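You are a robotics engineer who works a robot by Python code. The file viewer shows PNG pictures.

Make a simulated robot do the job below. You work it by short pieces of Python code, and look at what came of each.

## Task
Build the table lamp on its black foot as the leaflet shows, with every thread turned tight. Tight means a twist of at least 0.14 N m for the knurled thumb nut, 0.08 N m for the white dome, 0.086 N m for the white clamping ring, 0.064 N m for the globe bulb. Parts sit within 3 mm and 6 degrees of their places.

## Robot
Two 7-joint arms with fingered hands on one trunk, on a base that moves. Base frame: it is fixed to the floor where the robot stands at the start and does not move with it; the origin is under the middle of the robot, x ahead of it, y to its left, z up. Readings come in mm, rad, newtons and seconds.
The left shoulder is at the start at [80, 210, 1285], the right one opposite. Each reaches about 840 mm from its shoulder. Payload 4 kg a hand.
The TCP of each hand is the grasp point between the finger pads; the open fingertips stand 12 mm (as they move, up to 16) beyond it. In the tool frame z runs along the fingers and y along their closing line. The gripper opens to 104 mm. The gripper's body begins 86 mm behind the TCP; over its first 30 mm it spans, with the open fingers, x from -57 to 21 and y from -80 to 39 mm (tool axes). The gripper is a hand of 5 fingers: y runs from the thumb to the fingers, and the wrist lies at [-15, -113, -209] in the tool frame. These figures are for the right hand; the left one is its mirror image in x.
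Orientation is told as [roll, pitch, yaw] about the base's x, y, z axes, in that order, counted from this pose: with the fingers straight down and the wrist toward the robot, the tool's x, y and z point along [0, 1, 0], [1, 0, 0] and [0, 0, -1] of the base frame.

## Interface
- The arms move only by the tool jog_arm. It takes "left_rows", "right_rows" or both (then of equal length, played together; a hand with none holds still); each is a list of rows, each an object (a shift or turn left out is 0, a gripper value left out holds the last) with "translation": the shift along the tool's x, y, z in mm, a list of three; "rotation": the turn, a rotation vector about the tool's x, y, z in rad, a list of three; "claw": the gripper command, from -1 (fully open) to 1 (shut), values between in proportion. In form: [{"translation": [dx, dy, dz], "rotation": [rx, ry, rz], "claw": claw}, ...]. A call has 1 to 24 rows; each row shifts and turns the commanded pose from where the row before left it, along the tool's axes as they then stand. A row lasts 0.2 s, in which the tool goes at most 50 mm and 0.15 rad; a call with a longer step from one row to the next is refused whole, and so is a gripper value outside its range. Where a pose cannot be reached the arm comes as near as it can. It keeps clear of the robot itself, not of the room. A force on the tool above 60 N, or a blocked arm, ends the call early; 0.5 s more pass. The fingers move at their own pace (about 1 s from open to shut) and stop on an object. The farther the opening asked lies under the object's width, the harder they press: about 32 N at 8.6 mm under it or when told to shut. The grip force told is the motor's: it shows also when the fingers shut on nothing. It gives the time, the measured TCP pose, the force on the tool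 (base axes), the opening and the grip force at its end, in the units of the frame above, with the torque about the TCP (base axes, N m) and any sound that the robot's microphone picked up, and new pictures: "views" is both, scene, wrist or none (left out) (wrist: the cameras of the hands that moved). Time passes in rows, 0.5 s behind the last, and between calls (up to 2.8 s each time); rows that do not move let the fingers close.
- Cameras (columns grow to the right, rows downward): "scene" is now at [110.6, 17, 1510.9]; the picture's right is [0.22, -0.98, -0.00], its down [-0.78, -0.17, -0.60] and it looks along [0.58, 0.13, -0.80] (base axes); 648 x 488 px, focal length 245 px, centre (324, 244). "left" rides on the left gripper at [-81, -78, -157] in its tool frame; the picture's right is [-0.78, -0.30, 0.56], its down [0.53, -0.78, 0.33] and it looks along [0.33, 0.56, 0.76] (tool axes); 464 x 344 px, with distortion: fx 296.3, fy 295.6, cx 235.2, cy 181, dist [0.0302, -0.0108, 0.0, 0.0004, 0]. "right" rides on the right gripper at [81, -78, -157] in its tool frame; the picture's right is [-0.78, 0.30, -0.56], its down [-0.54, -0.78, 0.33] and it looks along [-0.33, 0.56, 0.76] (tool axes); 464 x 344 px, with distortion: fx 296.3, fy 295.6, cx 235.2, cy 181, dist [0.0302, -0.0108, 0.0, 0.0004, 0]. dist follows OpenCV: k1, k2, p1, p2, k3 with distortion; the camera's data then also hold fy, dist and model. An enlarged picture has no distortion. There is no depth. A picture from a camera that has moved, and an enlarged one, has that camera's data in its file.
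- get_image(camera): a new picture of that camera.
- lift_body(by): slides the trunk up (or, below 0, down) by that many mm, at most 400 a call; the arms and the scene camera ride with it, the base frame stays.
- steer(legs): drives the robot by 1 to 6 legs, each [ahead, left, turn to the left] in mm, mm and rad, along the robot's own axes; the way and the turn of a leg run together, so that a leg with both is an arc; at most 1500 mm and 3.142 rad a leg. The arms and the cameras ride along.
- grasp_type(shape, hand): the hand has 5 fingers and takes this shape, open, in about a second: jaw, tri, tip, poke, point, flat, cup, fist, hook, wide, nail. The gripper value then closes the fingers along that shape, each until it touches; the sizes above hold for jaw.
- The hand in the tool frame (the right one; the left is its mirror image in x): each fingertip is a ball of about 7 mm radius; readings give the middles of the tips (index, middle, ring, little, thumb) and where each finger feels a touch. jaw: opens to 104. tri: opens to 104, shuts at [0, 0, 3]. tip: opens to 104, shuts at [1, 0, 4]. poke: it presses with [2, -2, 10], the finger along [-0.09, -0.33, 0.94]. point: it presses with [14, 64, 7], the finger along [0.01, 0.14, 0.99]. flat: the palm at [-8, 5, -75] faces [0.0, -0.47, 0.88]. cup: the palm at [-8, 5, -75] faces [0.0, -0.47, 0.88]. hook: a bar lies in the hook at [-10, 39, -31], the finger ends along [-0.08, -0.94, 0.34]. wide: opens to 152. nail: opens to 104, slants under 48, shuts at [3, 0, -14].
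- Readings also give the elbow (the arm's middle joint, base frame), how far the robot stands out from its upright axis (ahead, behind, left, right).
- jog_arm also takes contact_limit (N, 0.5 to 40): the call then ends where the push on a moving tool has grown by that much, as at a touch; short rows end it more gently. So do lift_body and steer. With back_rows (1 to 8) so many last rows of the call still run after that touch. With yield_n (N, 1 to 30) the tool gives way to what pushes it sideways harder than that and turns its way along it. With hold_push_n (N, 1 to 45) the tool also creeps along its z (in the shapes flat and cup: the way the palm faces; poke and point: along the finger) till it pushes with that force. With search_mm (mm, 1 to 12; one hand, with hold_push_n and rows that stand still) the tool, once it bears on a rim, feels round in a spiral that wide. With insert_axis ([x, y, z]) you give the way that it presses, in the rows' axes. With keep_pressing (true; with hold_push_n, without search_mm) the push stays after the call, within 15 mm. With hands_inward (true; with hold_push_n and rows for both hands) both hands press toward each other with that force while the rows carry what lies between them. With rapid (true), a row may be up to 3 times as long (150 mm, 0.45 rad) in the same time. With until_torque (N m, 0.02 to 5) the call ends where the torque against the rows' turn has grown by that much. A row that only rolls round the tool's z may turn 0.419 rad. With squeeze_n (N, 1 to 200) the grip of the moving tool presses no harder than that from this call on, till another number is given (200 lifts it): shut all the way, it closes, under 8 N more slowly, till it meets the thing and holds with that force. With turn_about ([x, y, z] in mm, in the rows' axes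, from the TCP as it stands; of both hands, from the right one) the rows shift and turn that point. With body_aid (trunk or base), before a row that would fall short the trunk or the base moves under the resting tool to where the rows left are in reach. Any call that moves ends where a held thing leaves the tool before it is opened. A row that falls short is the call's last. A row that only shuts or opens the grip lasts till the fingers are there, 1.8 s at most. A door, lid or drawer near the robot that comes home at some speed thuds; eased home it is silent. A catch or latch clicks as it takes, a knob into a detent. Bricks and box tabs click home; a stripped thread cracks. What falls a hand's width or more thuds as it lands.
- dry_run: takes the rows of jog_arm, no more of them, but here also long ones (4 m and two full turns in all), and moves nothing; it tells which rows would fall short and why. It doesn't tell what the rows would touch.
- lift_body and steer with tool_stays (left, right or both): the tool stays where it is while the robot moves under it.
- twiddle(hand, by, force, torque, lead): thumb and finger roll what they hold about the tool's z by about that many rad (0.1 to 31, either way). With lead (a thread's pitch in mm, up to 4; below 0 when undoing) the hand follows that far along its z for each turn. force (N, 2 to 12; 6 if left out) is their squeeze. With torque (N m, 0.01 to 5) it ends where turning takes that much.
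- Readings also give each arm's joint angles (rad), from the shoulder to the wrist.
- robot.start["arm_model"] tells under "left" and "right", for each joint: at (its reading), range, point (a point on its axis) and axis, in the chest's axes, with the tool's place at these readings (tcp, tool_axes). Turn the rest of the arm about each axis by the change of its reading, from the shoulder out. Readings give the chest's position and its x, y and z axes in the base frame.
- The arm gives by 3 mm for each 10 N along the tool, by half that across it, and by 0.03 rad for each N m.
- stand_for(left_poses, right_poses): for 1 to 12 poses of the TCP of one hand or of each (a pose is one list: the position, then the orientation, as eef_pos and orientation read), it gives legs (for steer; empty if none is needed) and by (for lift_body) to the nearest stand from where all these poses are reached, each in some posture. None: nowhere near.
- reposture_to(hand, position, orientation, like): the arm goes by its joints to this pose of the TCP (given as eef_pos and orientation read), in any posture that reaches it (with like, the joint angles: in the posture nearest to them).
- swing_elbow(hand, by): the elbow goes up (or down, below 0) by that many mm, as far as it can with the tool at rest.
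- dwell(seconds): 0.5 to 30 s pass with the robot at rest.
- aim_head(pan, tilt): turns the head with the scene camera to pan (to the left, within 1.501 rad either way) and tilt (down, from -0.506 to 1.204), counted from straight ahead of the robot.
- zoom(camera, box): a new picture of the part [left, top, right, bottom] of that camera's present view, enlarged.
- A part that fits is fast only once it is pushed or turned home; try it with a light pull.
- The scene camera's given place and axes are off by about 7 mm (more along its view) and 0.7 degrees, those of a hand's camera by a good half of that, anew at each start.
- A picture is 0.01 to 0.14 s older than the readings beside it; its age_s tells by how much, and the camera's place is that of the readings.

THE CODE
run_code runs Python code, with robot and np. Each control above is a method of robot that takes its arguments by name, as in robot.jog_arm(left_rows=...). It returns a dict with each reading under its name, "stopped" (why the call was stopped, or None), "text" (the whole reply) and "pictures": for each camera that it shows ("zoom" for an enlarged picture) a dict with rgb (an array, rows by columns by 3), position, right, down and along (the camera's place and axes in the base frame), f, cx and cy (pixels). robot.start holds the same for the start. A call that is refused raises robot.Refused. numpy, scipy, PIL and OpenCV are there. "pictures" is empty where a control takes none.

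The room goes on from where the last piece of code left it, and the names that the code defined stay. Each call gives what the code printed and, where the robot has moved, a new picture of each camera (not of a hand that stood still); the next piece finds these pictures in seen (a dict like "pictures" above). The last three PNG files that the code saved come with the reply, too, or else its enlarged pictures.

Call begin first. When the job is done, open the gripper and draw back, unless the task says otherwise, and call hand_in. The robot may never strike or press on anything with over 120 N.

Request:
begin()

```text
The code runs in /workdir/runs/start0.
time: 0.0
left_eef_pos: [478.4, 220.0, 1066.9]
left_orientation: [-0.001, 0.001, 0.0]
left_ft_force: [0.0, -0.6, -0.9]
left_ft_torque: [0.02, 0.01, 0.0]
left_opening: 103.7
left_gripper_force: 0.1
left_shape: jaw
left_fingertips: [[-6.0, 57.4, 3.4], [11.5, 59.4, 4.1], [28.3, 59.9, 0.1], [42.9, 56.8, -19.7], [-0.1, -58.8, 1.9]]
left_joint angles: [0.108, 0.525, -0.024, 2.028, 0.066, -1.908, -0.04]
left_elbow: [209.3, 226.3, 1019.0]
right_eef_pos: [470.6, -149.9, 1093.5]
right_orientation: [0.0, 0.002, 0.001]
right_ft_force: [-0.3, 0.2, 0.4]
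right_ft_torque: [-0.01, 0.0, 0.0]
right_opening: 103.7
right_gripper_force: 0.0
right_shape: jaw
right_fingertips: [[5.5, 58.2, 3.2], [-10.5, 58.8, 3.8], [-28.3, 59.5, -0.6], [-42.6, 57.3, -18.9], [0.1, -59.0, 2.2]]
right_joint angles: [0.234, 0.674, -0.468, 2.047, 0.157, -2.014, 0.353]
right_elbow: [247.3, -261.7, 1039.3]
trunk travel left (down, up): [-660.0, 180.0]
robot x, y, heading: [3.2, 0.3, 0.001]
stands out: [554.0, 270.0, 282.0, 318.0]
chest position: [2.5, -0.6, 1284.0]
chest axes: [[1.0, 0.0, -0.0024], [0.0, 1.0, -0.0001], [0.0024, 0.0001, 1.0]]
head pan, tilt: [0.216, 0.93]
at 0 s; pictures: scene, right, left
```

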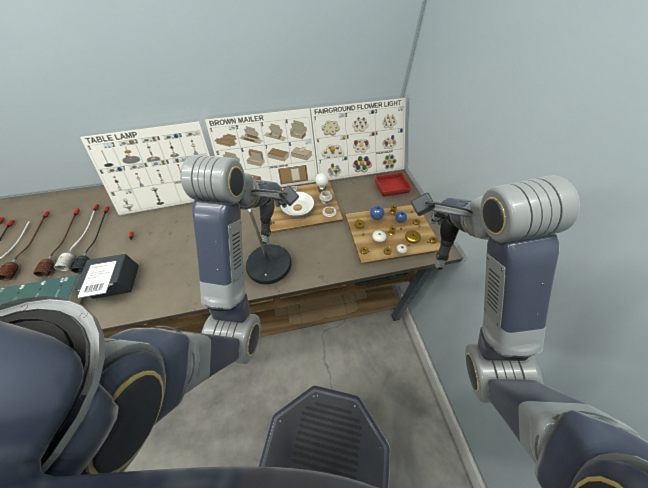

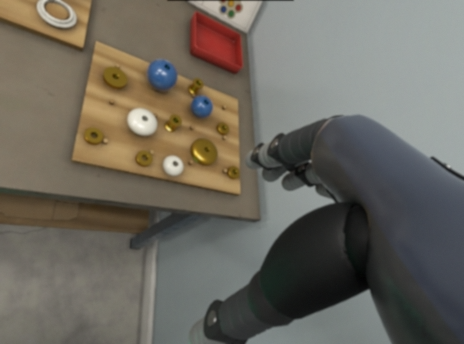

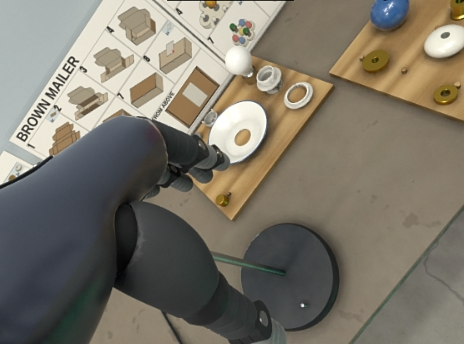

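```python
from PIL import Image
import cv2
print(robot.start.keys())
def save(p,name,scale=1):
    im=Image.fromarray(p['rgb'] if isinstance(p,dict) else p)
    if scale!=1: im=im.resize((int(im.width*scale),int(im.height*scale)),Image.LANCZOS)
    im.save(name)
r=robot.zoom(camera='scene',box=[75,115,215,220])
print(r['text'])
z=r['pictures']['zoom']; print(z['rgb'].shape, {k:v for k,v in z.items() if k!='rgb'})
r=robot.zoom(camera='scene',box=[230,150,450,300])
r=robot.zoom(camera='scene',box=[0,180,160,310])
```

```text
dict_keys(['stopped', 'text', 'time', 'left_eef_pos', 'left_orientation', 'left_ft_force', 'left_ft_torque', 'left_opening', 'left_gripper_force', 'left_shape', 'left_fingertips', 'left_joint angles', 'left_elbow', 'right_eef_pos', 'right_orientation', 'right_ft_force', 'right_ft_torque', 'right_opening', 'right_gripper_force', 'right_shape', 'right_fingertips', 'right_joint angles', 'right_elbow', 'trunk travel left (down, up)', 'robot x, y, heading', 'stands out', 'chest position', 'chest axes', 'head pan, tilt', 'pictures', 'arm_model'])
4.63 times; it has an f, cx and cy of its own
(488, 648, 3) {'position': array([ 110.6,   17. , 1510.9]), 'right': array([ 2.151e-01, -9.766e-01, -5.000e-04]), 'down': array([-0.7848, -0.1725, -0.5953]), 'along': array([ 0.5813,  0.1284, -0.8035]), 'f': 1134.8, 'cx': 1152.5, 'cy': 598.1, 'age_s': 0.015}
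at 0 s; pictures: 002_zoom.png, 003_zoom.png, 004_zoom.png
```

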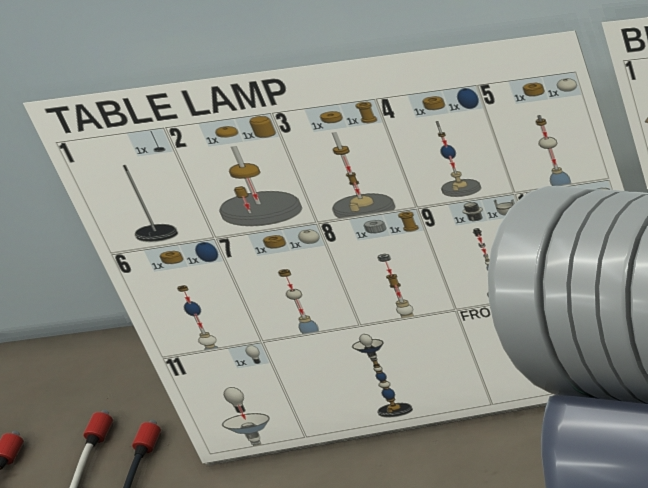

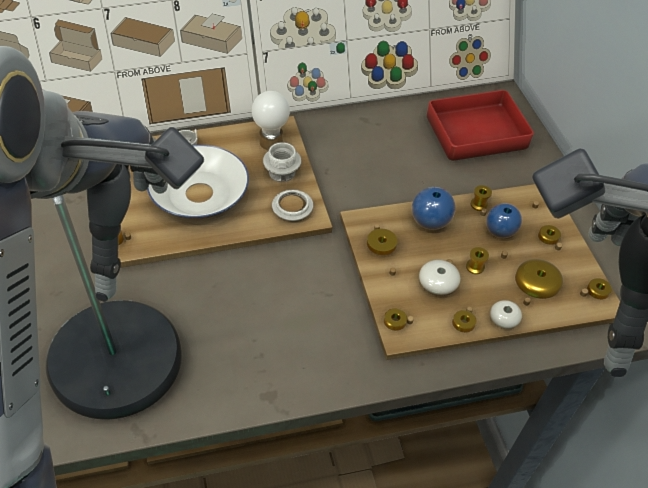

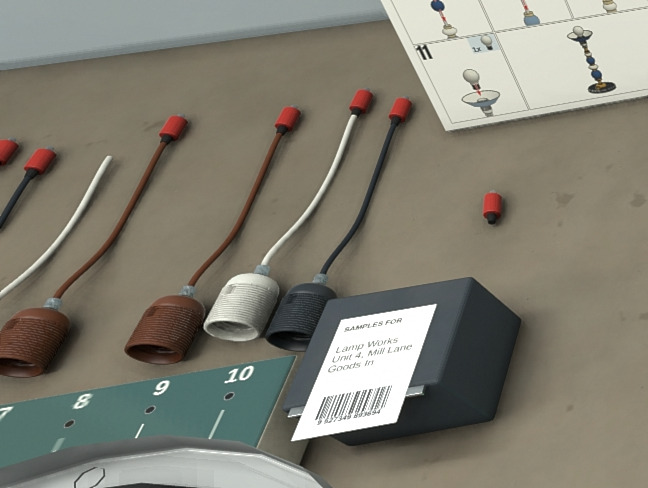

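```python
from scipy.spatial.transform import Rotation as Rot
np.set_printoptions(precision=3,suppress=True,linewidth=150)
R0=np.array([[0,1,0],[1,0,0],[0,0,-1]],float).T
def rpy2R(o): return Rot.from_euler('xyz',o).as_matrix()@R0
def R2rpy(R): return Rot.from_matrix(R@R0.T).as_euler('xyz')
def ray(p,u,v):
    if 'dist' in p and p['dist'] is not None:
        K=np.array([[p['f'],0,p['cx']],[0,p.get('fy',p['f']),p['cy']],[0,0,1]])
        x,y=cv2.undistortPoints(np.array([[[u,v]]],float),K,np.array(p['dist'],float))[0,0]
    else:
        x=(u-p['cx'])/p['f']; y=(v-p['cy'])/p['f']
    d=x*np.array(p['right'])+y*np.array(p['down'])+np.array(p['along'])
    return np.array(p['position'],float), d/np.linalg.norm(d)
def onz(p,u,v,z):
    o,d=ray(p,u,v); return o+d*(z-o[2])/d[2]
def tri(*obs):
    A=np.zeros((3,3));b=np.zeros(3);rs=[]
    for p,u,v in obs:
        o,d=ray(p,u,v);M=np.eye(3)-np.outer(d,d);A+=M;b+=M@o;rs.append((o,M))
    X=np.linalg.solve(A,b)
    return X,[round(float(np.linalg.norm(M@(X-o))),1) for o,M in rs]
def proj(p,X):
    X=np.asarray(X,float)-np.array(p['position'])
    c=np.stack([X@np.array(p['right']),X@np.array(p['down']),X@np.array(p['along'])],-1)
    x=c[...,0]/c[...,2];y=c[...,1]/c[...,2]
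    if 'dist' in p and p['dist'] is not None:
        k1,k2,p1,p2,k3=p['dist'];r2=x*x+y*y;f=1+k1*r2+k2*r2*r2+k3*r2**3
        x,y=x*f+2*p1*x*y+p2*(r2+2*x*x), y*f+p1*(r2+2*y*y)+2*p2*x*y
    return np.stack([x*p['f']+p['cx'],y*p.get('fy',p['f'])+p['cy']],-1)
S=robot.start['pictures']
print({k:v for k,v in S['left'].items() if k!='rgb'})
zs=robot.zoom(camera='scene',box=[230,150,450,300])['pictures']['zoom']
print('rod base',tri((zs,112,353),(S['left'],284,272)))
print('stud',tri((zs,106,389),(S['left'],303,305)))
print('white',tri((zs,441,270),(S['left'],447,36),(S['right'],145,118)))
print('blue',tri((zs,436,195),(S['right'],167,66)))
print('bulb',tri((zs,270,109),(S['left'],238,60)))
print('ring',tri((zs,292,204),(S['left'],298,95),(S['right'],57,11)))
print(robot.start['arm_model'])
```

```text
{'position': array([ 401.9,  138.6, 1224.3]), 'right': array([-0.297, -0.777, -0.555]), 'down': array([-0.778,  0.534, -0.331]), 'along': array([ 0.553,  0.334, -0.763]), 'f': 296.3, 'cx': 235.2, 'cy': 181.0, 'fy': 295.6, 'dist': array([ 0.03 , -0.011,  0.   ,  0.   ,  0.   ]), 'model': 'radial', 'age_s': 0.029}
rod base (array([530.842, 317.579, 760.981]), [0.6, 0.6])
stud (array([471.498, 300.38 , 781.746]), [1.9, 1.9])
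white (array([711.275, -60.997, 804.544]), [0.4, 4.2, 3.9])
blue (array([813.881, -41.19 , 836.06 ]), [2.9, 2.9])
bulb (array([909.24 , 202.821, 854.545]), [0.6, 0.6])
ring (array([799.909, 147.375, 790.976]), [2.5, 1.7, 4.2])
{'left': {'at': [0.10751, 0.52552, -0.02443, 2.0286, 0.06545, -1.90747, -0.03997], 'range': [[-1.8675, 1.8675], [-1.15192, 2.16421], [-2.56563, 2.56563], [0.03491, 2.56563], [-2.86234, 2.86234], [-2.00713, 2.00713], [-3.00197, 3.00197]], 'point': [[76.7, 209.9, 70.3], [76.9, 209.9, 0.3], [121.9, 214.8, -77.4], [209.9, 224.7, -268.9], [246.2, 226.8, -177.9], [358.6, 234.4, -7.8], [401.0, 234.4, -63.6]], 'axis': [[-0.0024, -0.0001, 1.0], [0.1073, -0.9942, 0.0002], [-0.5008, -0.0539, 0.8639], [0.0863, -0.9962, -0.0121], [-0.5512, -0.0376, -0.8335], [0.0318, -0.9992, 0.0241], [-0.6049, -0.0001, 0.7963]], 'slides': [False, False, False, False, False, False, False], 'tcp': [472.9, 219.5, -216.6], 'tool_axes': [[0.0, 1.0, 0.0001], [1.0, 0.0, 0.0038], [0.0038, 0.0001, -1.0]]}, 'right': {'at': [0.233, 0.673, -0.46775, 2.04727, 0.15743, -2.01394, 0.35273], 'range': [[-1.8675, 1.8675], [-1.15192, 2.16421], [-2.56563, 2.56563], [0.03491, 2.56563], [-2.86234, 2.86234], [-2.00713, 2.00713], [-3.00197, 3.00197]], 'point': [[76.7, -210.1, 70.3], [76.9, -210.1, 0.3], [131.6, -223.0, -70.0], [243.7, -258.8, -245.0], [265.7, -228.8, -154.3], [350.5, -165.0, 19.9], [392.8, -165.0, -35.8]], 'axis': [[0.0024, 0.0001, -1.0], [-0.2309, -0.973, -0.0006], [0.6084, -0.1439, -0.7805], [0.1362, -0.9499, 0.2813], [0.4158, 0.3125, 0.8541], [0.2754, -0.9383, 0.2092], [0.6048, -0.0001, -0.7964]], 'slides': [False, False, False, False, False, False, False], 'tcp': [464.7, -150.1, -188.9], 'tool_axes': [[-0.0002, 1.0, -0.0003], [1.0, 0.0002, 0.0037], [0.0037, -0.0003, -1.0]]}}
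at 0 s; pictures: 005_zoom.png
```

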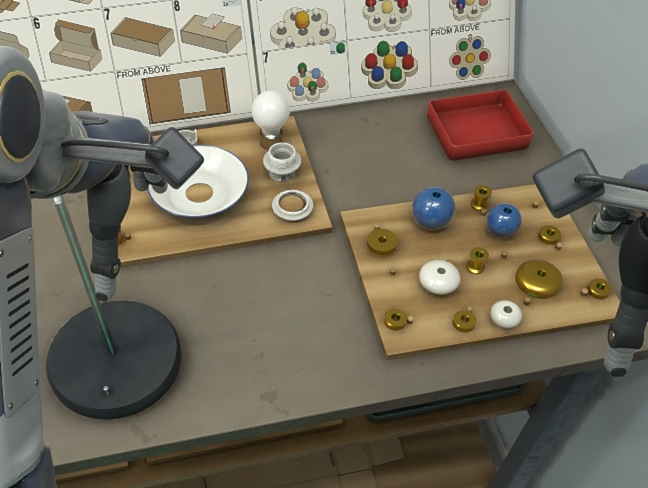

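```python
L={'r':robot.start}
def upd(r):
    L['r']=r; return r
def pose(h):
    r=L['r']; return np.array(r[h+'_eef_pos'],float), rpy2R(r[h+'_orientation'])
def mkrows(p0,R0_,p1,R1,step=40,astep=0.13,n=None):
    p0=np.array(p0,float);p1=np.array(p1,float)
    rv=Rot.from_matrix(R0_.T@R1).as_rotvec()
    if n is None: n=max(1,int(np.ceil(np.linalg.norm(p1-p0)/step)),int(np.ceil(np.linalg.norm(rv)/astep)))
    rows=[];R=R0_
    for i in range(n):
        rows.append({'translation':(R.T@((p1-p0)/n)).tolist(),'rotation':(rv/n).tolist()})
        R=R@Rot.from_rotvec(rv/n).as_matrix()
    return rows
def brief(h,r=None):
    r=r or L['r']
    print(h,'t',r['time'],'pos',r[h+'_eef_pos'],'ori',r[h+'_orientation'],'F',r[h+'_ft_force'],'T',r[h+'_ft_torque'],'open',r[h+'_opening'],'gf',r[h+'_gripper_force'],'stop',r['stopped'])
def jog(h,rows,**kw):
    r=upd(robot.jog_arm(**{h+'_rows':rows},**kw)); return r
def move(h,p=None,R=None,d=None,step=40,astep=0.13,quiet=False,claw=None,**kw):
    p0,Rc=pose(h)
    if p is None: p=p0+(np.array(d,float) if d is not None else 0)
    if R is None: R=Rc
    elif np.shape(R)==(3,): R=rpy2R(R)
    rows=mkrows(p0,Rc,p,R,step,astep)
    if claw is not None: rows[0]['claw']=claw
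    for i in range(0,len(rows),24):
        r=jog(h,rows[i:i+24],**kw)
        if r['stopped']: break
    if not quiet or r['stopped']: brief(h)
    return r
r=move('left',d=[0,0,90])
print(r['text'])
r=move('left',p=[380,120,1160])
```

```text
left t 2.3 pos [474.0, 220.7, 1154.6] ori [-0.002, -0.001, 0.002] F [0.0, -0.1, -0.1] T [0.01, 0.0, 0.02] open 103.7 gf 0.1 stop None
time: 2.3
left_eef_pos: [474.0, 220.7, 1154.6]
left_orientation: [-0.002, -0.001, 0.002]
left_ft_force: [0.0, -0.1, -0.1]
left_ft_torque: [0.01, 0.0, 0.02]
left_opening: 103.7
left_gripper_force: 0.1
left_shape: jaw
left_fingertips: [[-6.0, 57.4, 3.4], [11.5, 59.4, 4.1], [28.3, 59.9, 0.1], [42.9, 56.8, -19.7], [-0.1, -58.8, 1.9]]
left_joint angles: [0.668, 1.014, -0.674, 2.002, 0.67, -2.019, 0.503]
left_elbow: [264.9, 371.8, 1112.6]
right_eef_pos: [470.7, -149.7, 1094.0]
right_orientation: [-0.002, 0.002, 0.001]
right_ft_force: [0.0, 0.2, -0.5]
right_ft_torque: [0.0, 0.0, 0.01]
right_opening: 103.7
right_gripper_force: 0.0
right_shape: jaw
right_fingertips: [[5.5, 58.2, 3.2], [-10.5, 58.8, 3.8], [-28.3, 59.5, -0.6], [-42.6, 57.3, -18.9], [0.1, -59.0, 2.2]]
right_joint angles: [0.234, 0.672, -0.468, 2.046, 0.157, -2.014, 0.353]
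right_elbow: [247.0, -261.0, 1039.6]
left joints allow a turn about the tool's z of: [2.618, -1.047]
trunk travel left (down, up): [-660.0, 180.0]
robot x, y, heading: [3.2, 0.3, 0.001]
stands out: [551.0, 270.0, 445.0, 317.0]
chest position: [3.5, 0.6, 1284.6]
chest axes: [[1.0, 0.0, -0.0025], [0.0, 1.0, -0.0004], [0.0025, 0.0004, 1.0]]
head pan, tilt: [0.216, 0.93]
left t 3.6 pos [382.1, 122.3, 1156.8] ori [0.0, -0.004, 0.002] F [-0.2, 1.3, -1.1] T [0.0, 0.0, -0.01] open 103.7 gf 0.0 stop None
at 4 s; pictures: scene, left
```

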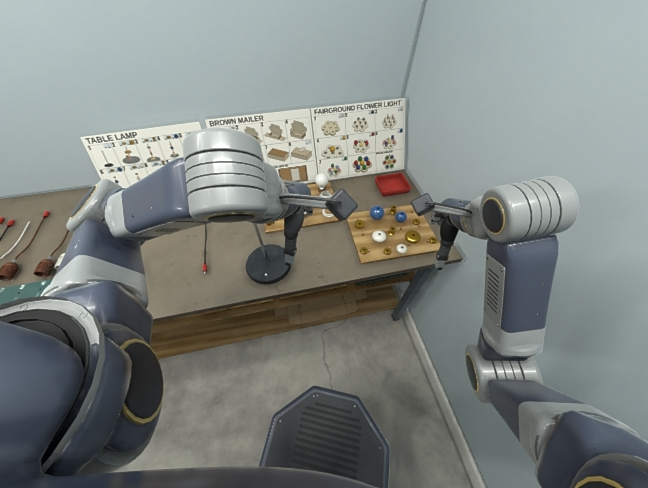

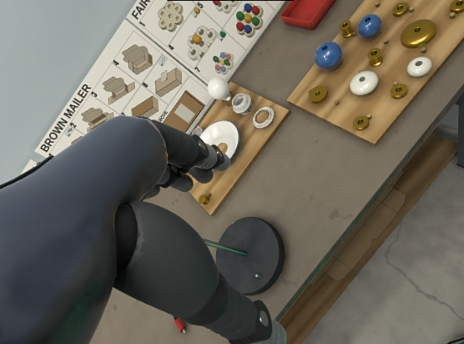

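```python
print(onz(S['scene'],140,200,780), onz(S['scene'],118,214,755),onz(S['scene'],205,268,760))
print(onz(zs,112,353,775))
for z in (950,1000,1050,1100): print(z,proj(zs,[530,317,z]))
print(robot.dry_run(left_rows=mkrows(*pose('left'),[560,620,1150],rpy2R([0,-0.5,0.3]),n=6))['text'])
```

```text
[699.178 953.536 780.   ] [ 624.654 1021.053  755.   ] [459.318 527.299 760.   ]
[522.889 311.295 775.   ]
950 [ 77.425 253.707]
1000 [ 65.831 220.   ]
1050 [ 52.811 182.144]
1100 [ 38.083 139.32 ]
every row is in reach
left fingertips at the last pose, as now bent (base frame): [[614.0, 626.0, 1179.0], [610.0, 643.0, 1179.0], [604.0, 659.0, 1183.0], [589.0, 669.0, 1198.0], [513.0, 602.0, 1124.0]]
at 4 s; pictures: scene
```

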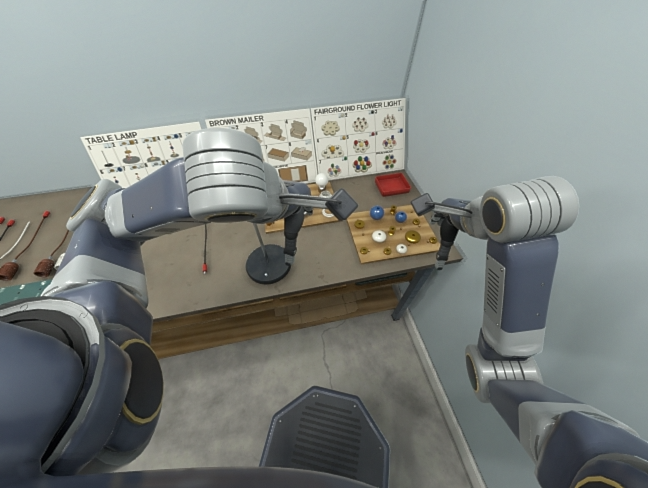

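```python
r=move('left',p=[380,500,1150],R=[0,-0.2,0.3])
r=move('left',p=[470,800,1120],R=[0,-0.4,0.6])
```

```text
left t 6.7 pos [382.2, 496.8, 1154.1] ori [0.0, -0.193, 0.295] F [1.0, 0.5, 0.4] T [-0.02, -0.03, -0.01] open 103.7 gf 0.1 stop None
left t 8.9 pos [471.9, 800.4, 1121.2] ori [-0.003, -0.402, 0.603] F [0.5, 0.4, 0.2] T [-0.02, -0.01, 0.0] open 103.7 gf 0.1 stop None
at 9 s; pictures: scene, left
```

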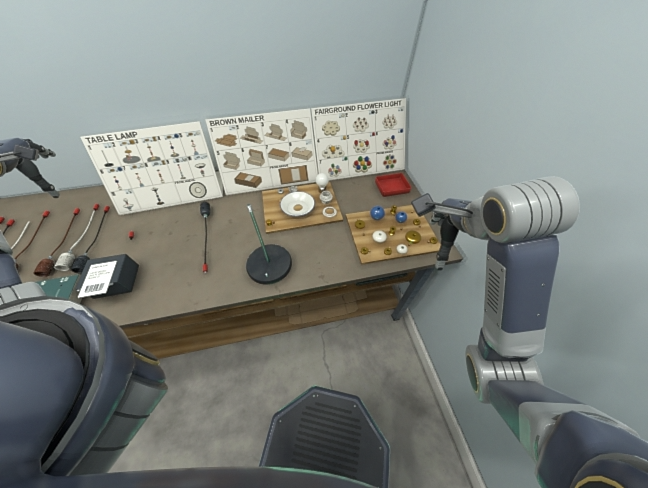

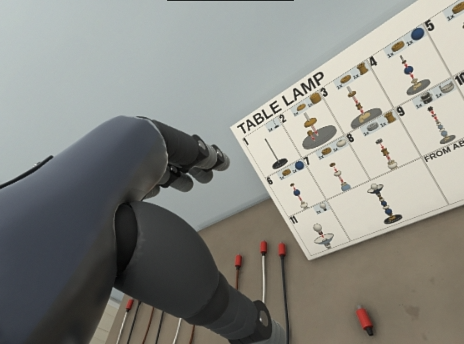

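```python
r=robot.zoom(camera='scene',box=[75,115,225,220])
r=robot.zoom(camera='left',box=[235,75,345,175])
r=robot.zoom(camera='left',box=[325,35,445,135])
```

```text
at 9 s; pictures: 014_zoom.png, 015_zoom.png, 016_zoom.png
```

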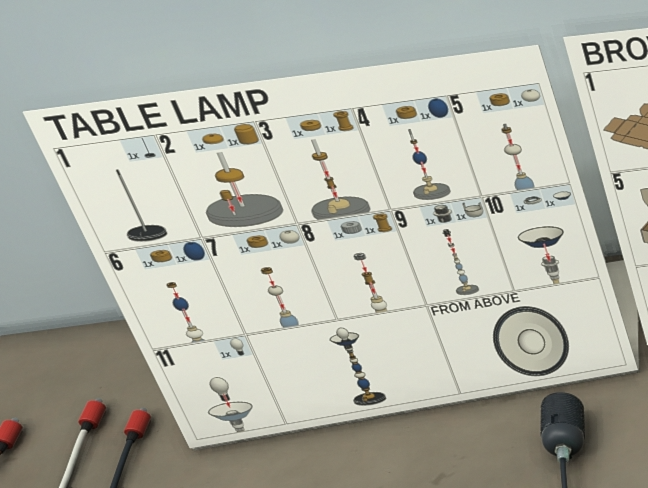

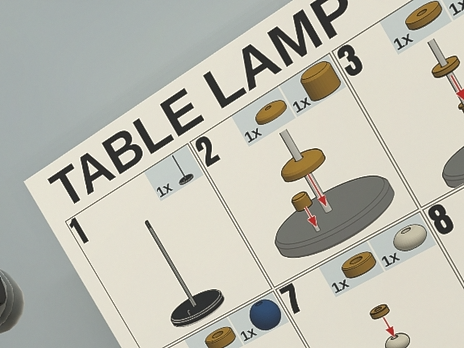

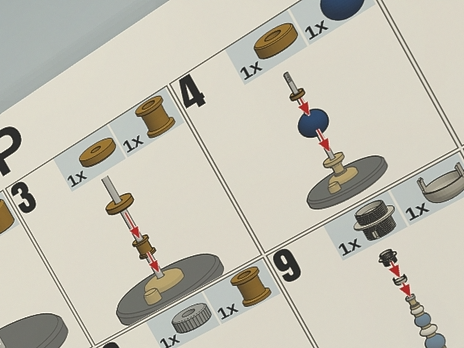

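```python
pl=robot.get_image(camera='left')['pictures']['left']
ps=robot.zoom(camera='scene',box=[75,115,225,220])['pictures']['zoom']
TL=tri((pl,230,126),(ps,23,110)); BL=tri((pl,309,260),(ps,191,447))
print(TL,BL)
BR=onz(ps,638,370,BL[0][2]); TR=onz(ps,540,45,TL[0][2]); print(BR,TR)
print(pl['position'])
```

```text
(array([ 717.048, 1020.728, 1052.01 ]), [3.6, 3.6]) (array([ 627.386, 1017.893,  752.26 ]), [2.8, 2.8])
[820.085 641.206 752.26 ] [ 895.304  661.79  1052.01 ]
[ 408.7  659.2 1235.3]
at 9 s; pictures: 018_zoom.png
```

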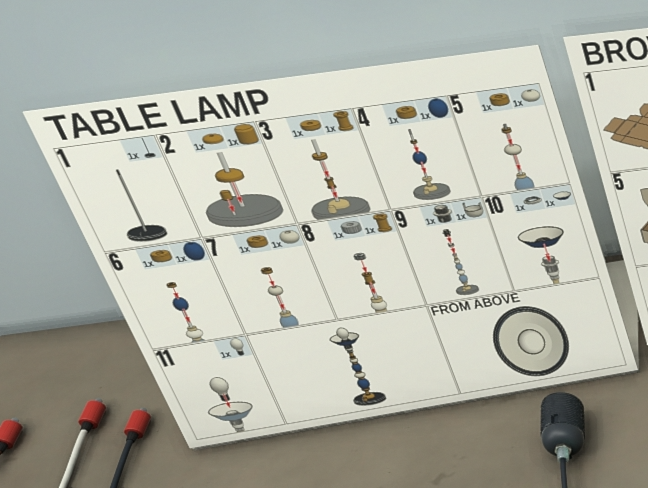

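```python
r=move('left',p=[540,810,1050],R=[0,-0.5,0.35])
print(r['left_elbow'])
```

```text
left t 10.8 pos [523.2, 808.2, 1062.8] ori [0.002, -0.483, 0.397] F [-0.5, -1.0, -0.9] T [-0.04, -0.02, -0.01] open 103.7 gf 0.0 stop None
[193.7, 474.3, 1211.1]
at 11 s; pictures: scene, left
```

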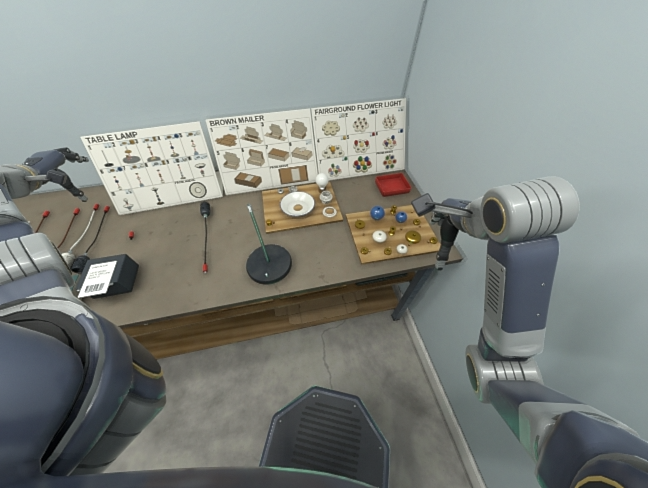

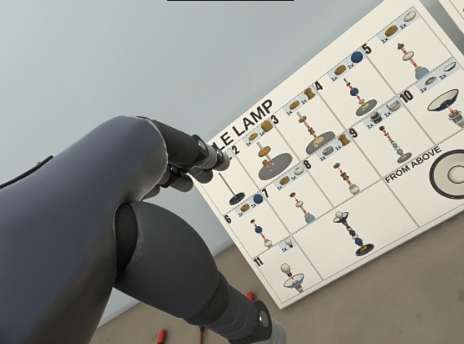

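```python
pl2=robot.get_image(camera='left')['pictures']['left']
ez=np.array(TL[0]+TR-BL[0]-BR)/2; ex=(BR-BL[0]+TR-TL[0])/2; ex/=np.linalg.norm(ex); ez-=ex*(ez@ex); ez/=np.linalg.norm(ez)
C=(TL[0]+TR+BL[0]+BR)/4
s=5.0
U,V=np.meshgrid(np.arange(-240,240,1/s),np.arange(180,-180,-1/s))
P=C+U[...,None]*ex+V[...,None]*ez
mos=np.zeros(U.shape+(3,),np.uint8); best=np.full(U.shape,-1e9)
for x0 in range(200,464,62):
    for y0 in range(0,300,47):
        x0_=min(x0,464-80)
        c=np.array([x0_+40,y0+30])
        o,d=ray(pl2,*c); n=np.cross(ex,ez); X=o+d*((C-o)@n)/(d@n)
        if abs((X-C)@ex)>250 or abs((X-C)@ez)>190: continue
        z=robot.zoom(camera='left',box=[x0_,y0,x0_+80,y0+60])['pictures']['zoom']
        uv=proj(z,P).astype(np.float32); H,W=z['rgb'].shape[:2]
        sc=np.minimum(np.minimum(uv[...,0],W-uv[...,0]),np.minimum(uv[...,1],H-uv[...,1]))
        w=cv2.remap(z['rgb'],uv[...,0],uv[...,1],cv2.INTER_CUBIC)
        m=(sc>best)&(sc>0); mos[m]=w[m]; best[m]=sc[m]
print(mos.shape)
save(mos[250:800,250:1400],'a.png',1.2);save(mos[250:800,1150:2300],'b.png',1.2); save(mos,'c.png',0.6)
```

```text
(1800, 2400, 3)
at 11 s; pictures: a.png, b.png, c.png
```

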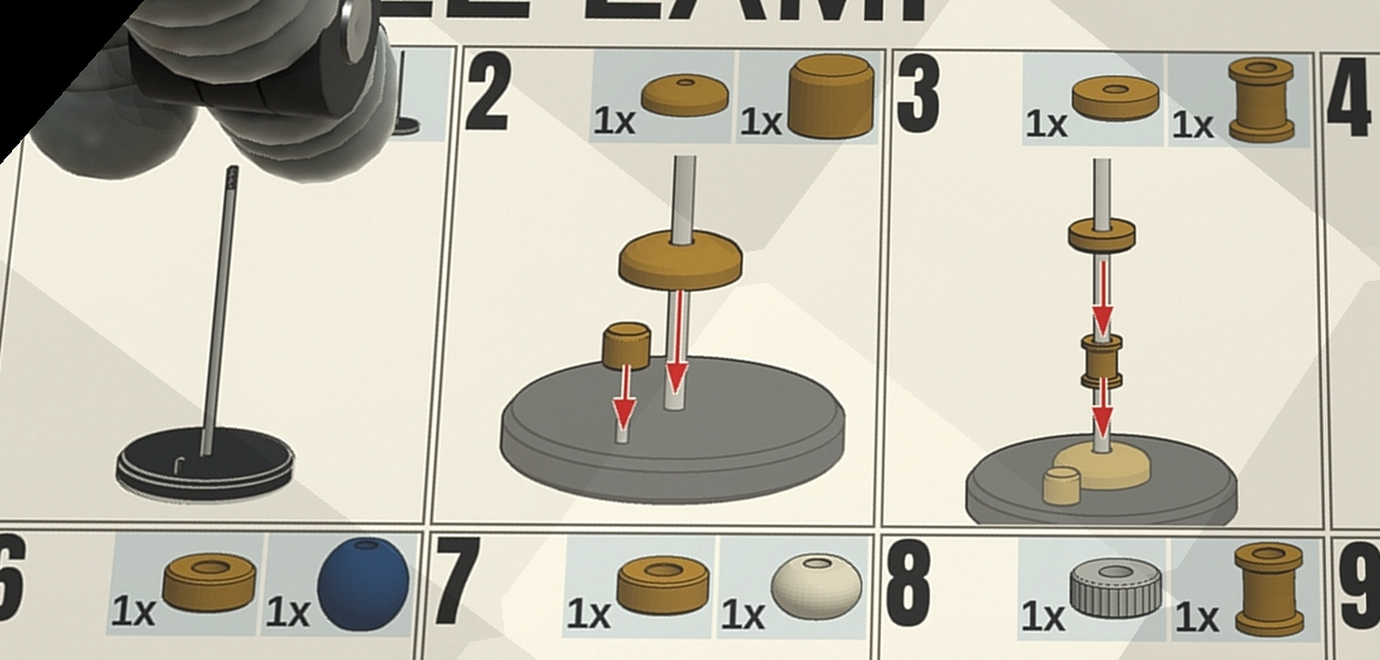

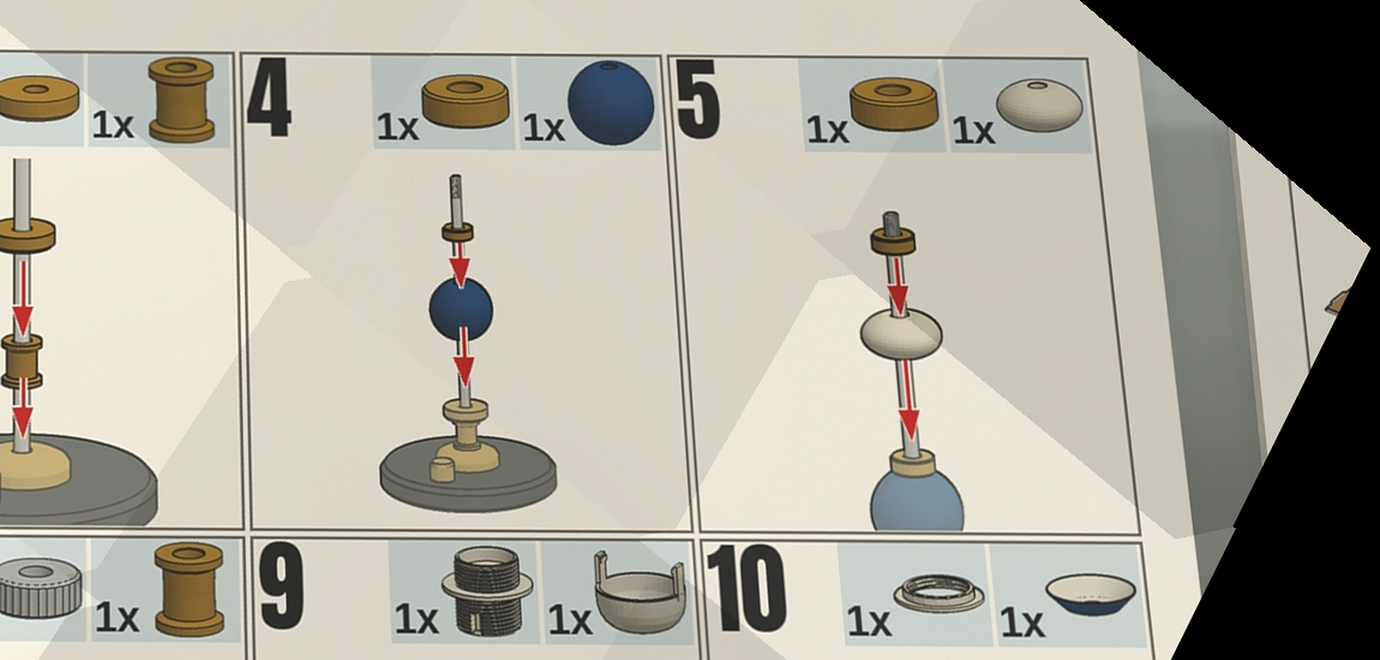

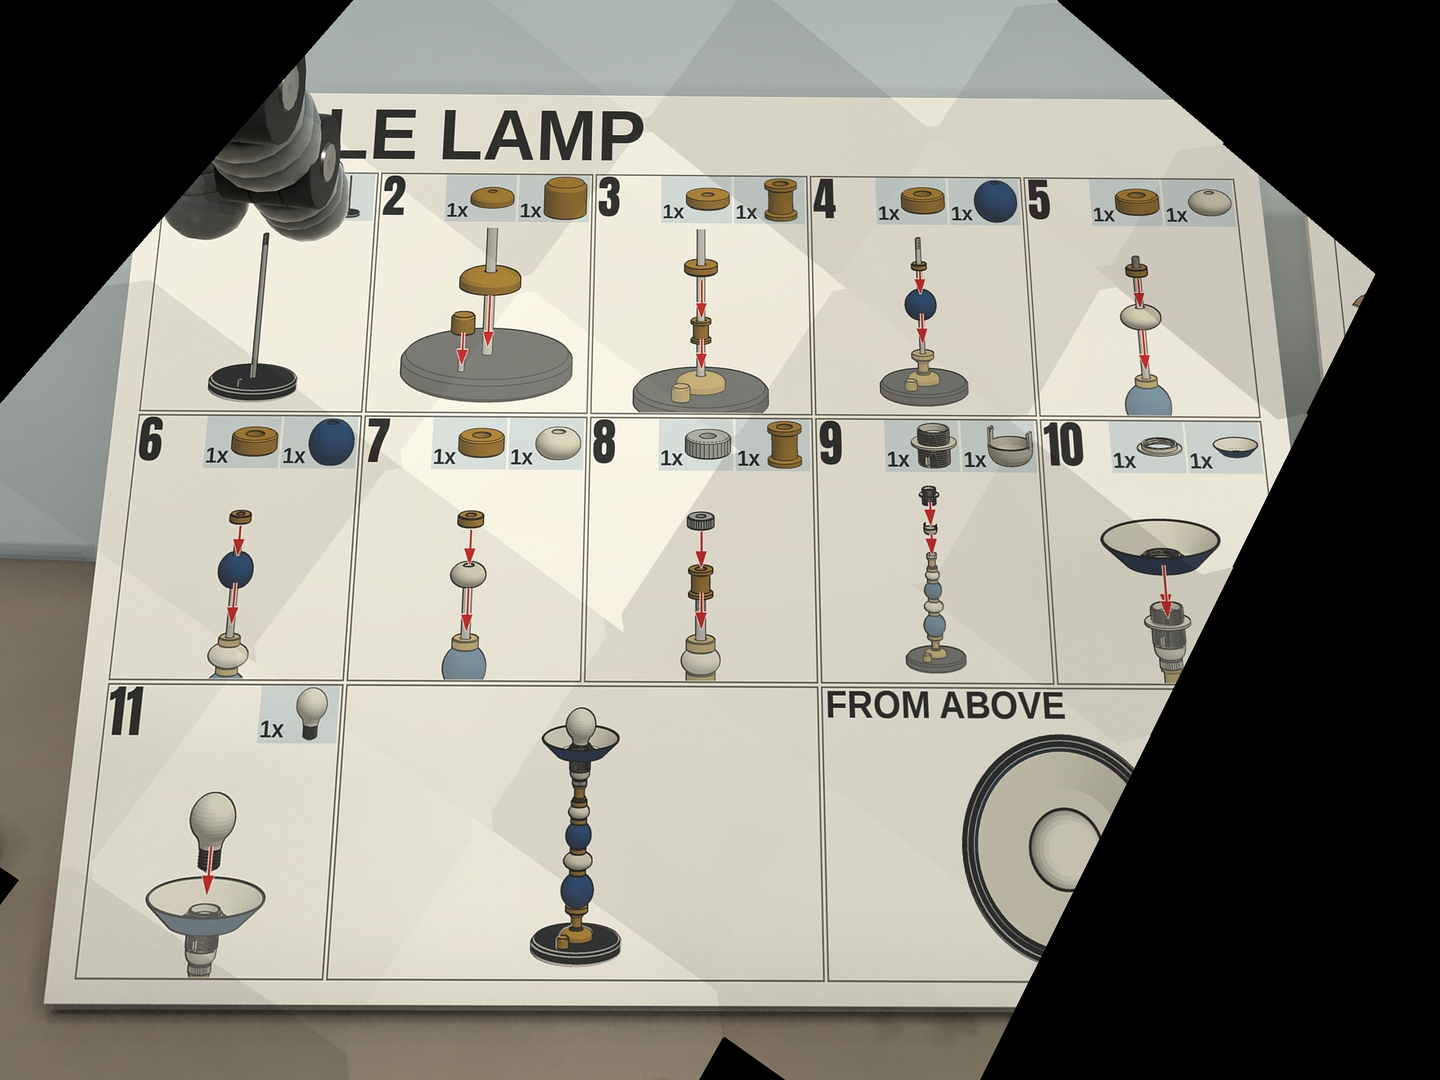

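```python
save(mos[680:1150,170:1380],'a.png',1.2);save(mos[680:1150,1350:2150],'b.png',1.8); save(mos[1130:1650,120:1150],'c.png',1.5)
save(mos,'leaflet_full.png'); import os; os.rename('leaflet_full.png','leaflet_full.dat')
```

```text
at 11 s; pictures: a.png, b.png, c.png
```

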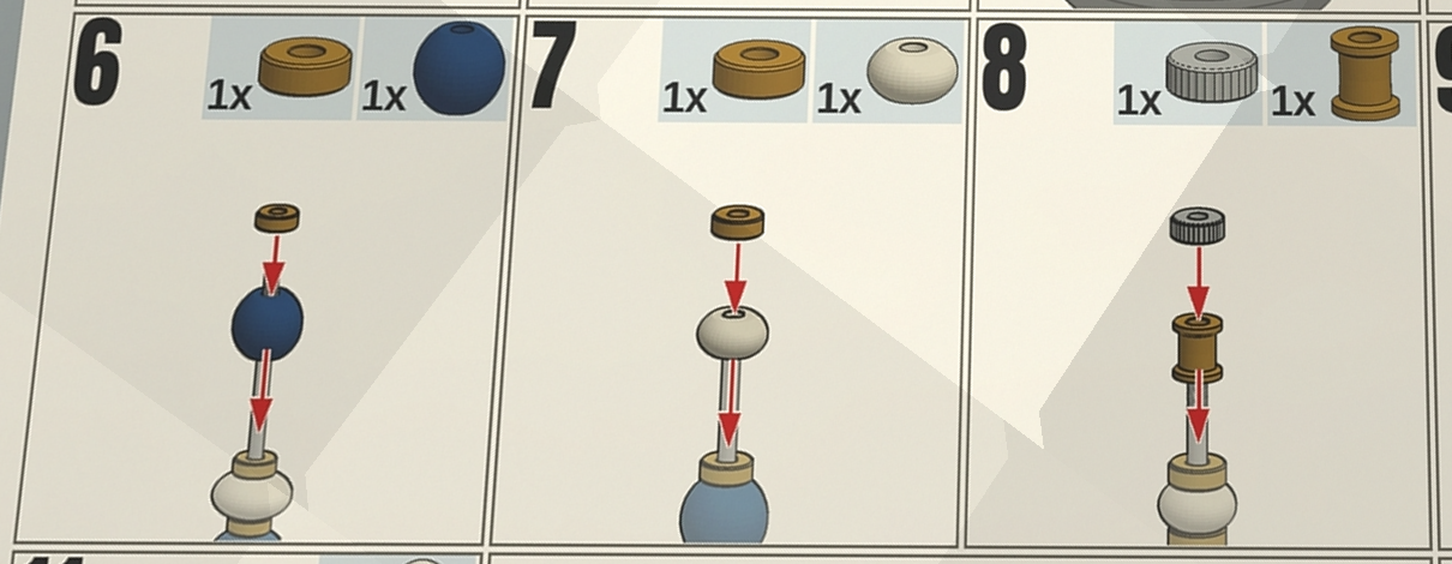

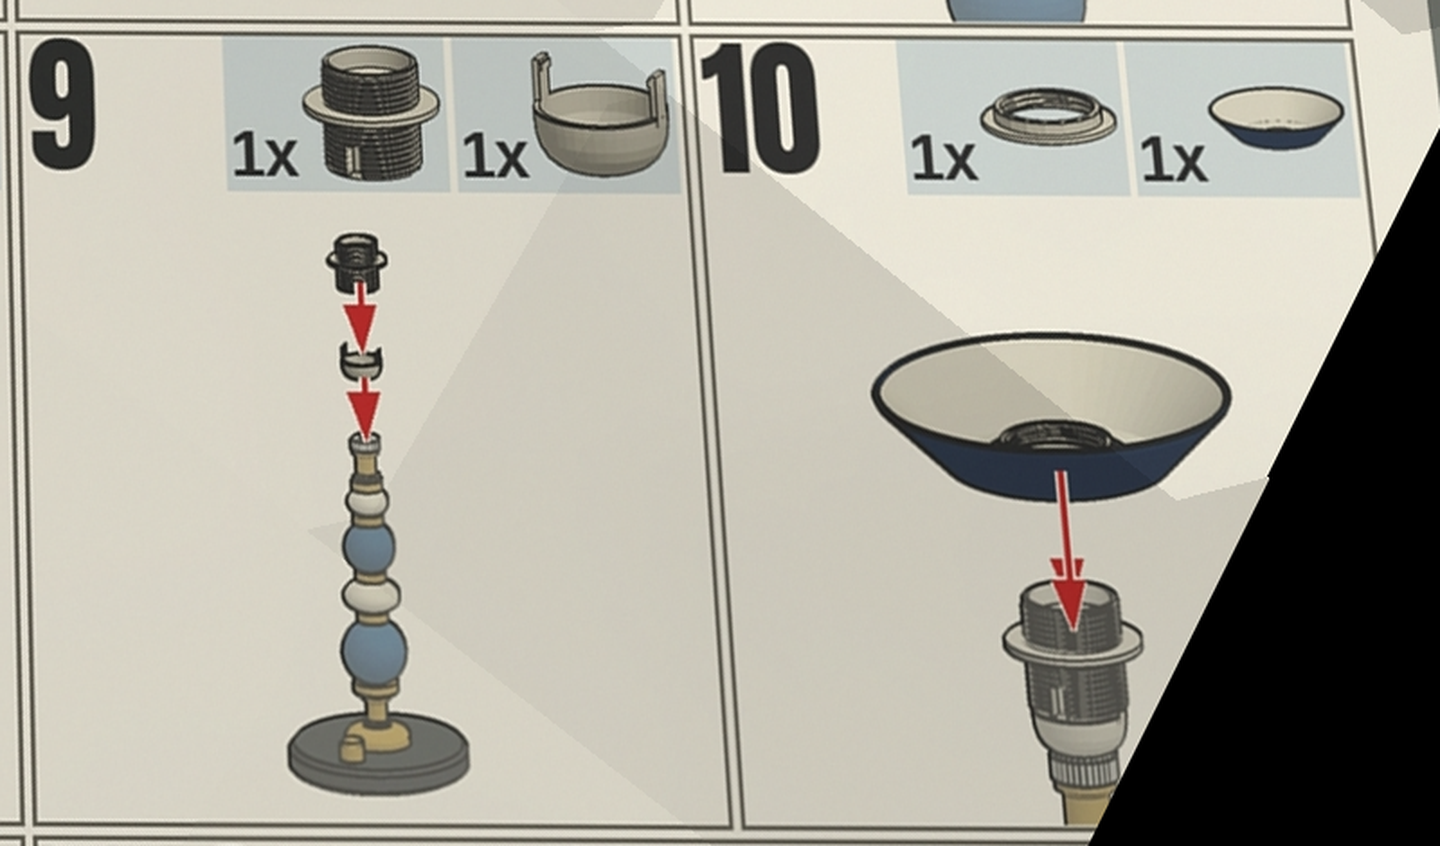

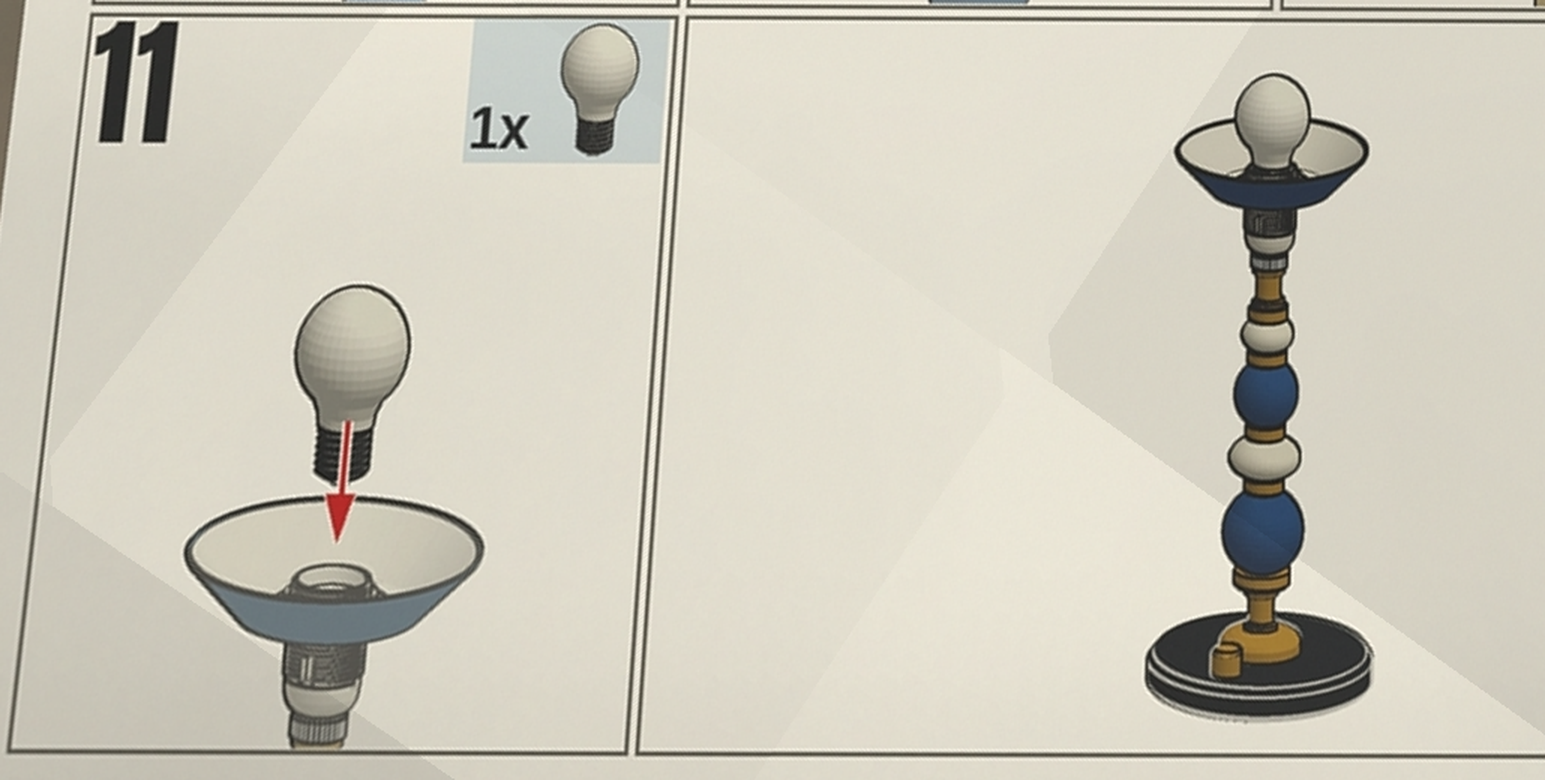

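```python
zA=robot.zoom(camera='scene',box=[245,160,353,241])['pictures']['zoom']
zB=robot.zoom(camera='scene',box=[340,190,448,271])['pictures']['zoom']
zC=robot.zoom(camera='scene',box=[205,200,321,287])['pictures']['zoom']
save(zA,'a.png',1.6);save(zB,'b.png',1.6);save(zC,'c.png',1.6)
```

```text
at 11 s; pictures: a.png, b.png, c.png
```

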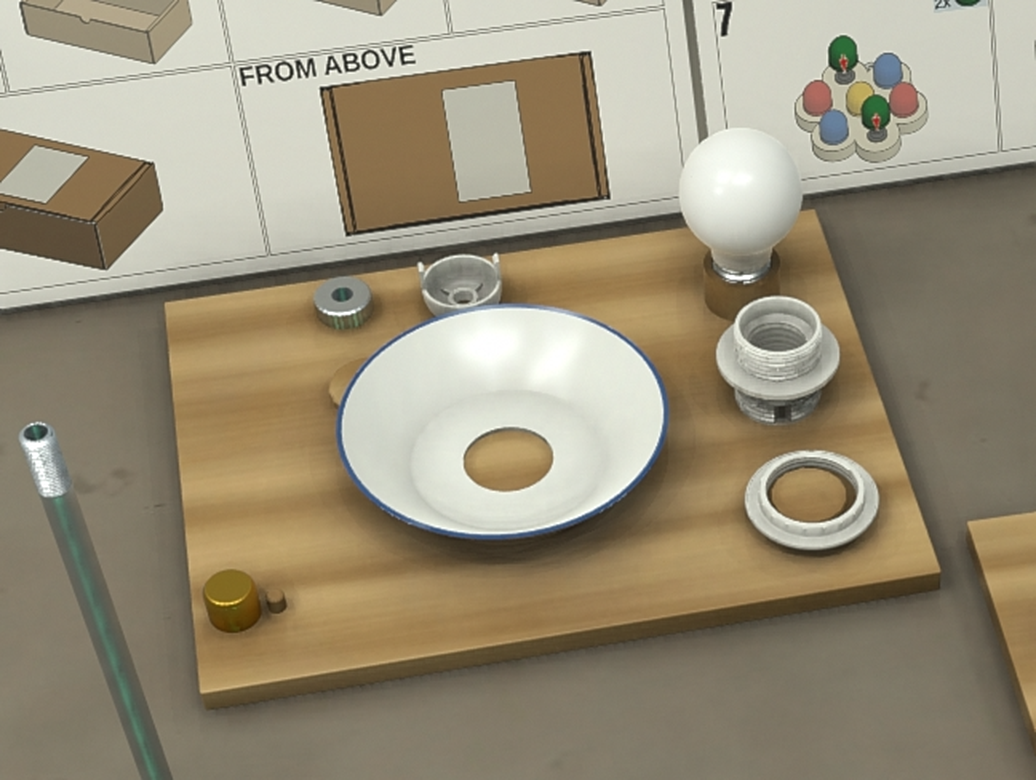

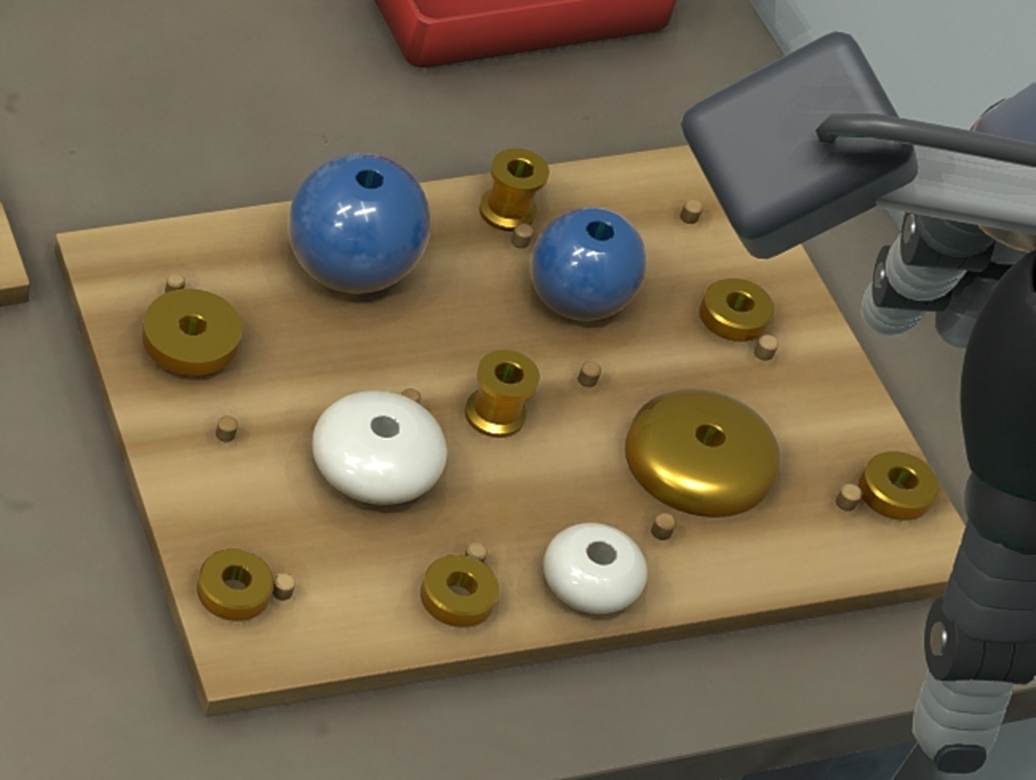

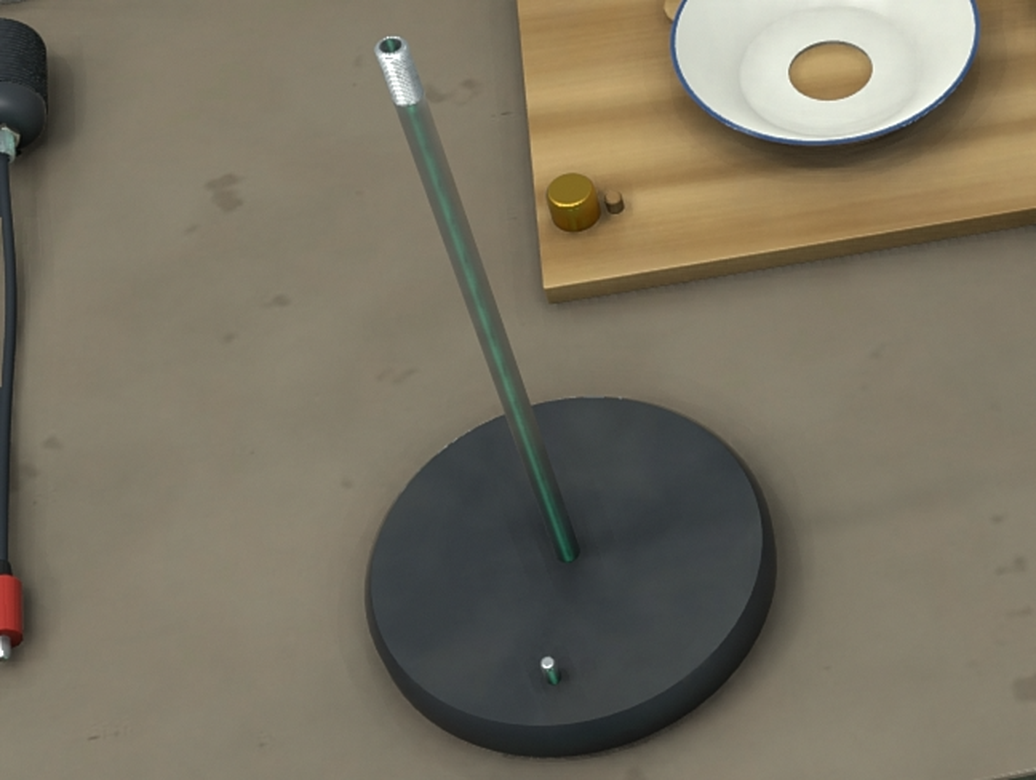

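```python
sc=robot.get_image(camera='scene')['pictures']['scene']
save(sc,'a.png',2)
for uv in [(130,325),(300,291),(463,258),(410,170)]: print(uv,onz(sc,*uv,752))
for uv in [(405,318),(415,345),(460,440),(395,320)]: print('floor',uv,onz(sc,*uv,0))
for z in (150,250,350): print('base',z,onz(sc,315,387,z),onz(sc,355,395,z),onz(sc,275,415,z),onz(sc,388,440,z))
print(onz(zC,391/1.6,45/1.6,1040),onz(zC,568/1.6,555/1.6,772))
r=move('left',p=[420,560,1150],R=[0,-0.1,0.45])
```

```text
(130, 325) [225.697 658.671 752.   ]
(300, 291) [449.624 176.2   752.   ]
(463, 258) [ 708.029 -376.766  752.   ]
(410, 170) [1199.029 -179.27   752.   ]
floor (405, 318) [ 749.646 -361.857    0.   ]
floor (415, 345) [ 597.758 -423.022    0.   ]
floor (460, 440) [ 197.189 -634.667    0.   ]
floor (395, 320) [ 723.257 -301.173    0.   ]
base 150 [247.501  92.482 150.   ] [ 256.272 -100.727  150.   ] [100.551 244.238 150.   ] [ 121.325 -264.309  150.   ]
base 250 [237.418  87.115 250.   ] [245.545 -91.905 250.   ] [101.26  227.726 250.   ] [ 120.508 -243.474  250.   ]
base 350 [227.335  81.748 350.   ] [234.818 -83.083 350.   ] [101.968 211.215 350.   ] [ 119.691 -222.639  350.   ]
[ 536.547  321.866 1040.   ] [525.318 312.122 772.   ]
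left t 13.1 pos [417.3, 556.9, 1152.8] ori [0.003, -0.104, 0.449] F [-0.3, 0.0, -0.6] T [0.02, 0.0, -0.03] open 103.7 gf 0.0 stop None
at 13 s; pictures: scene, left, a.png
```

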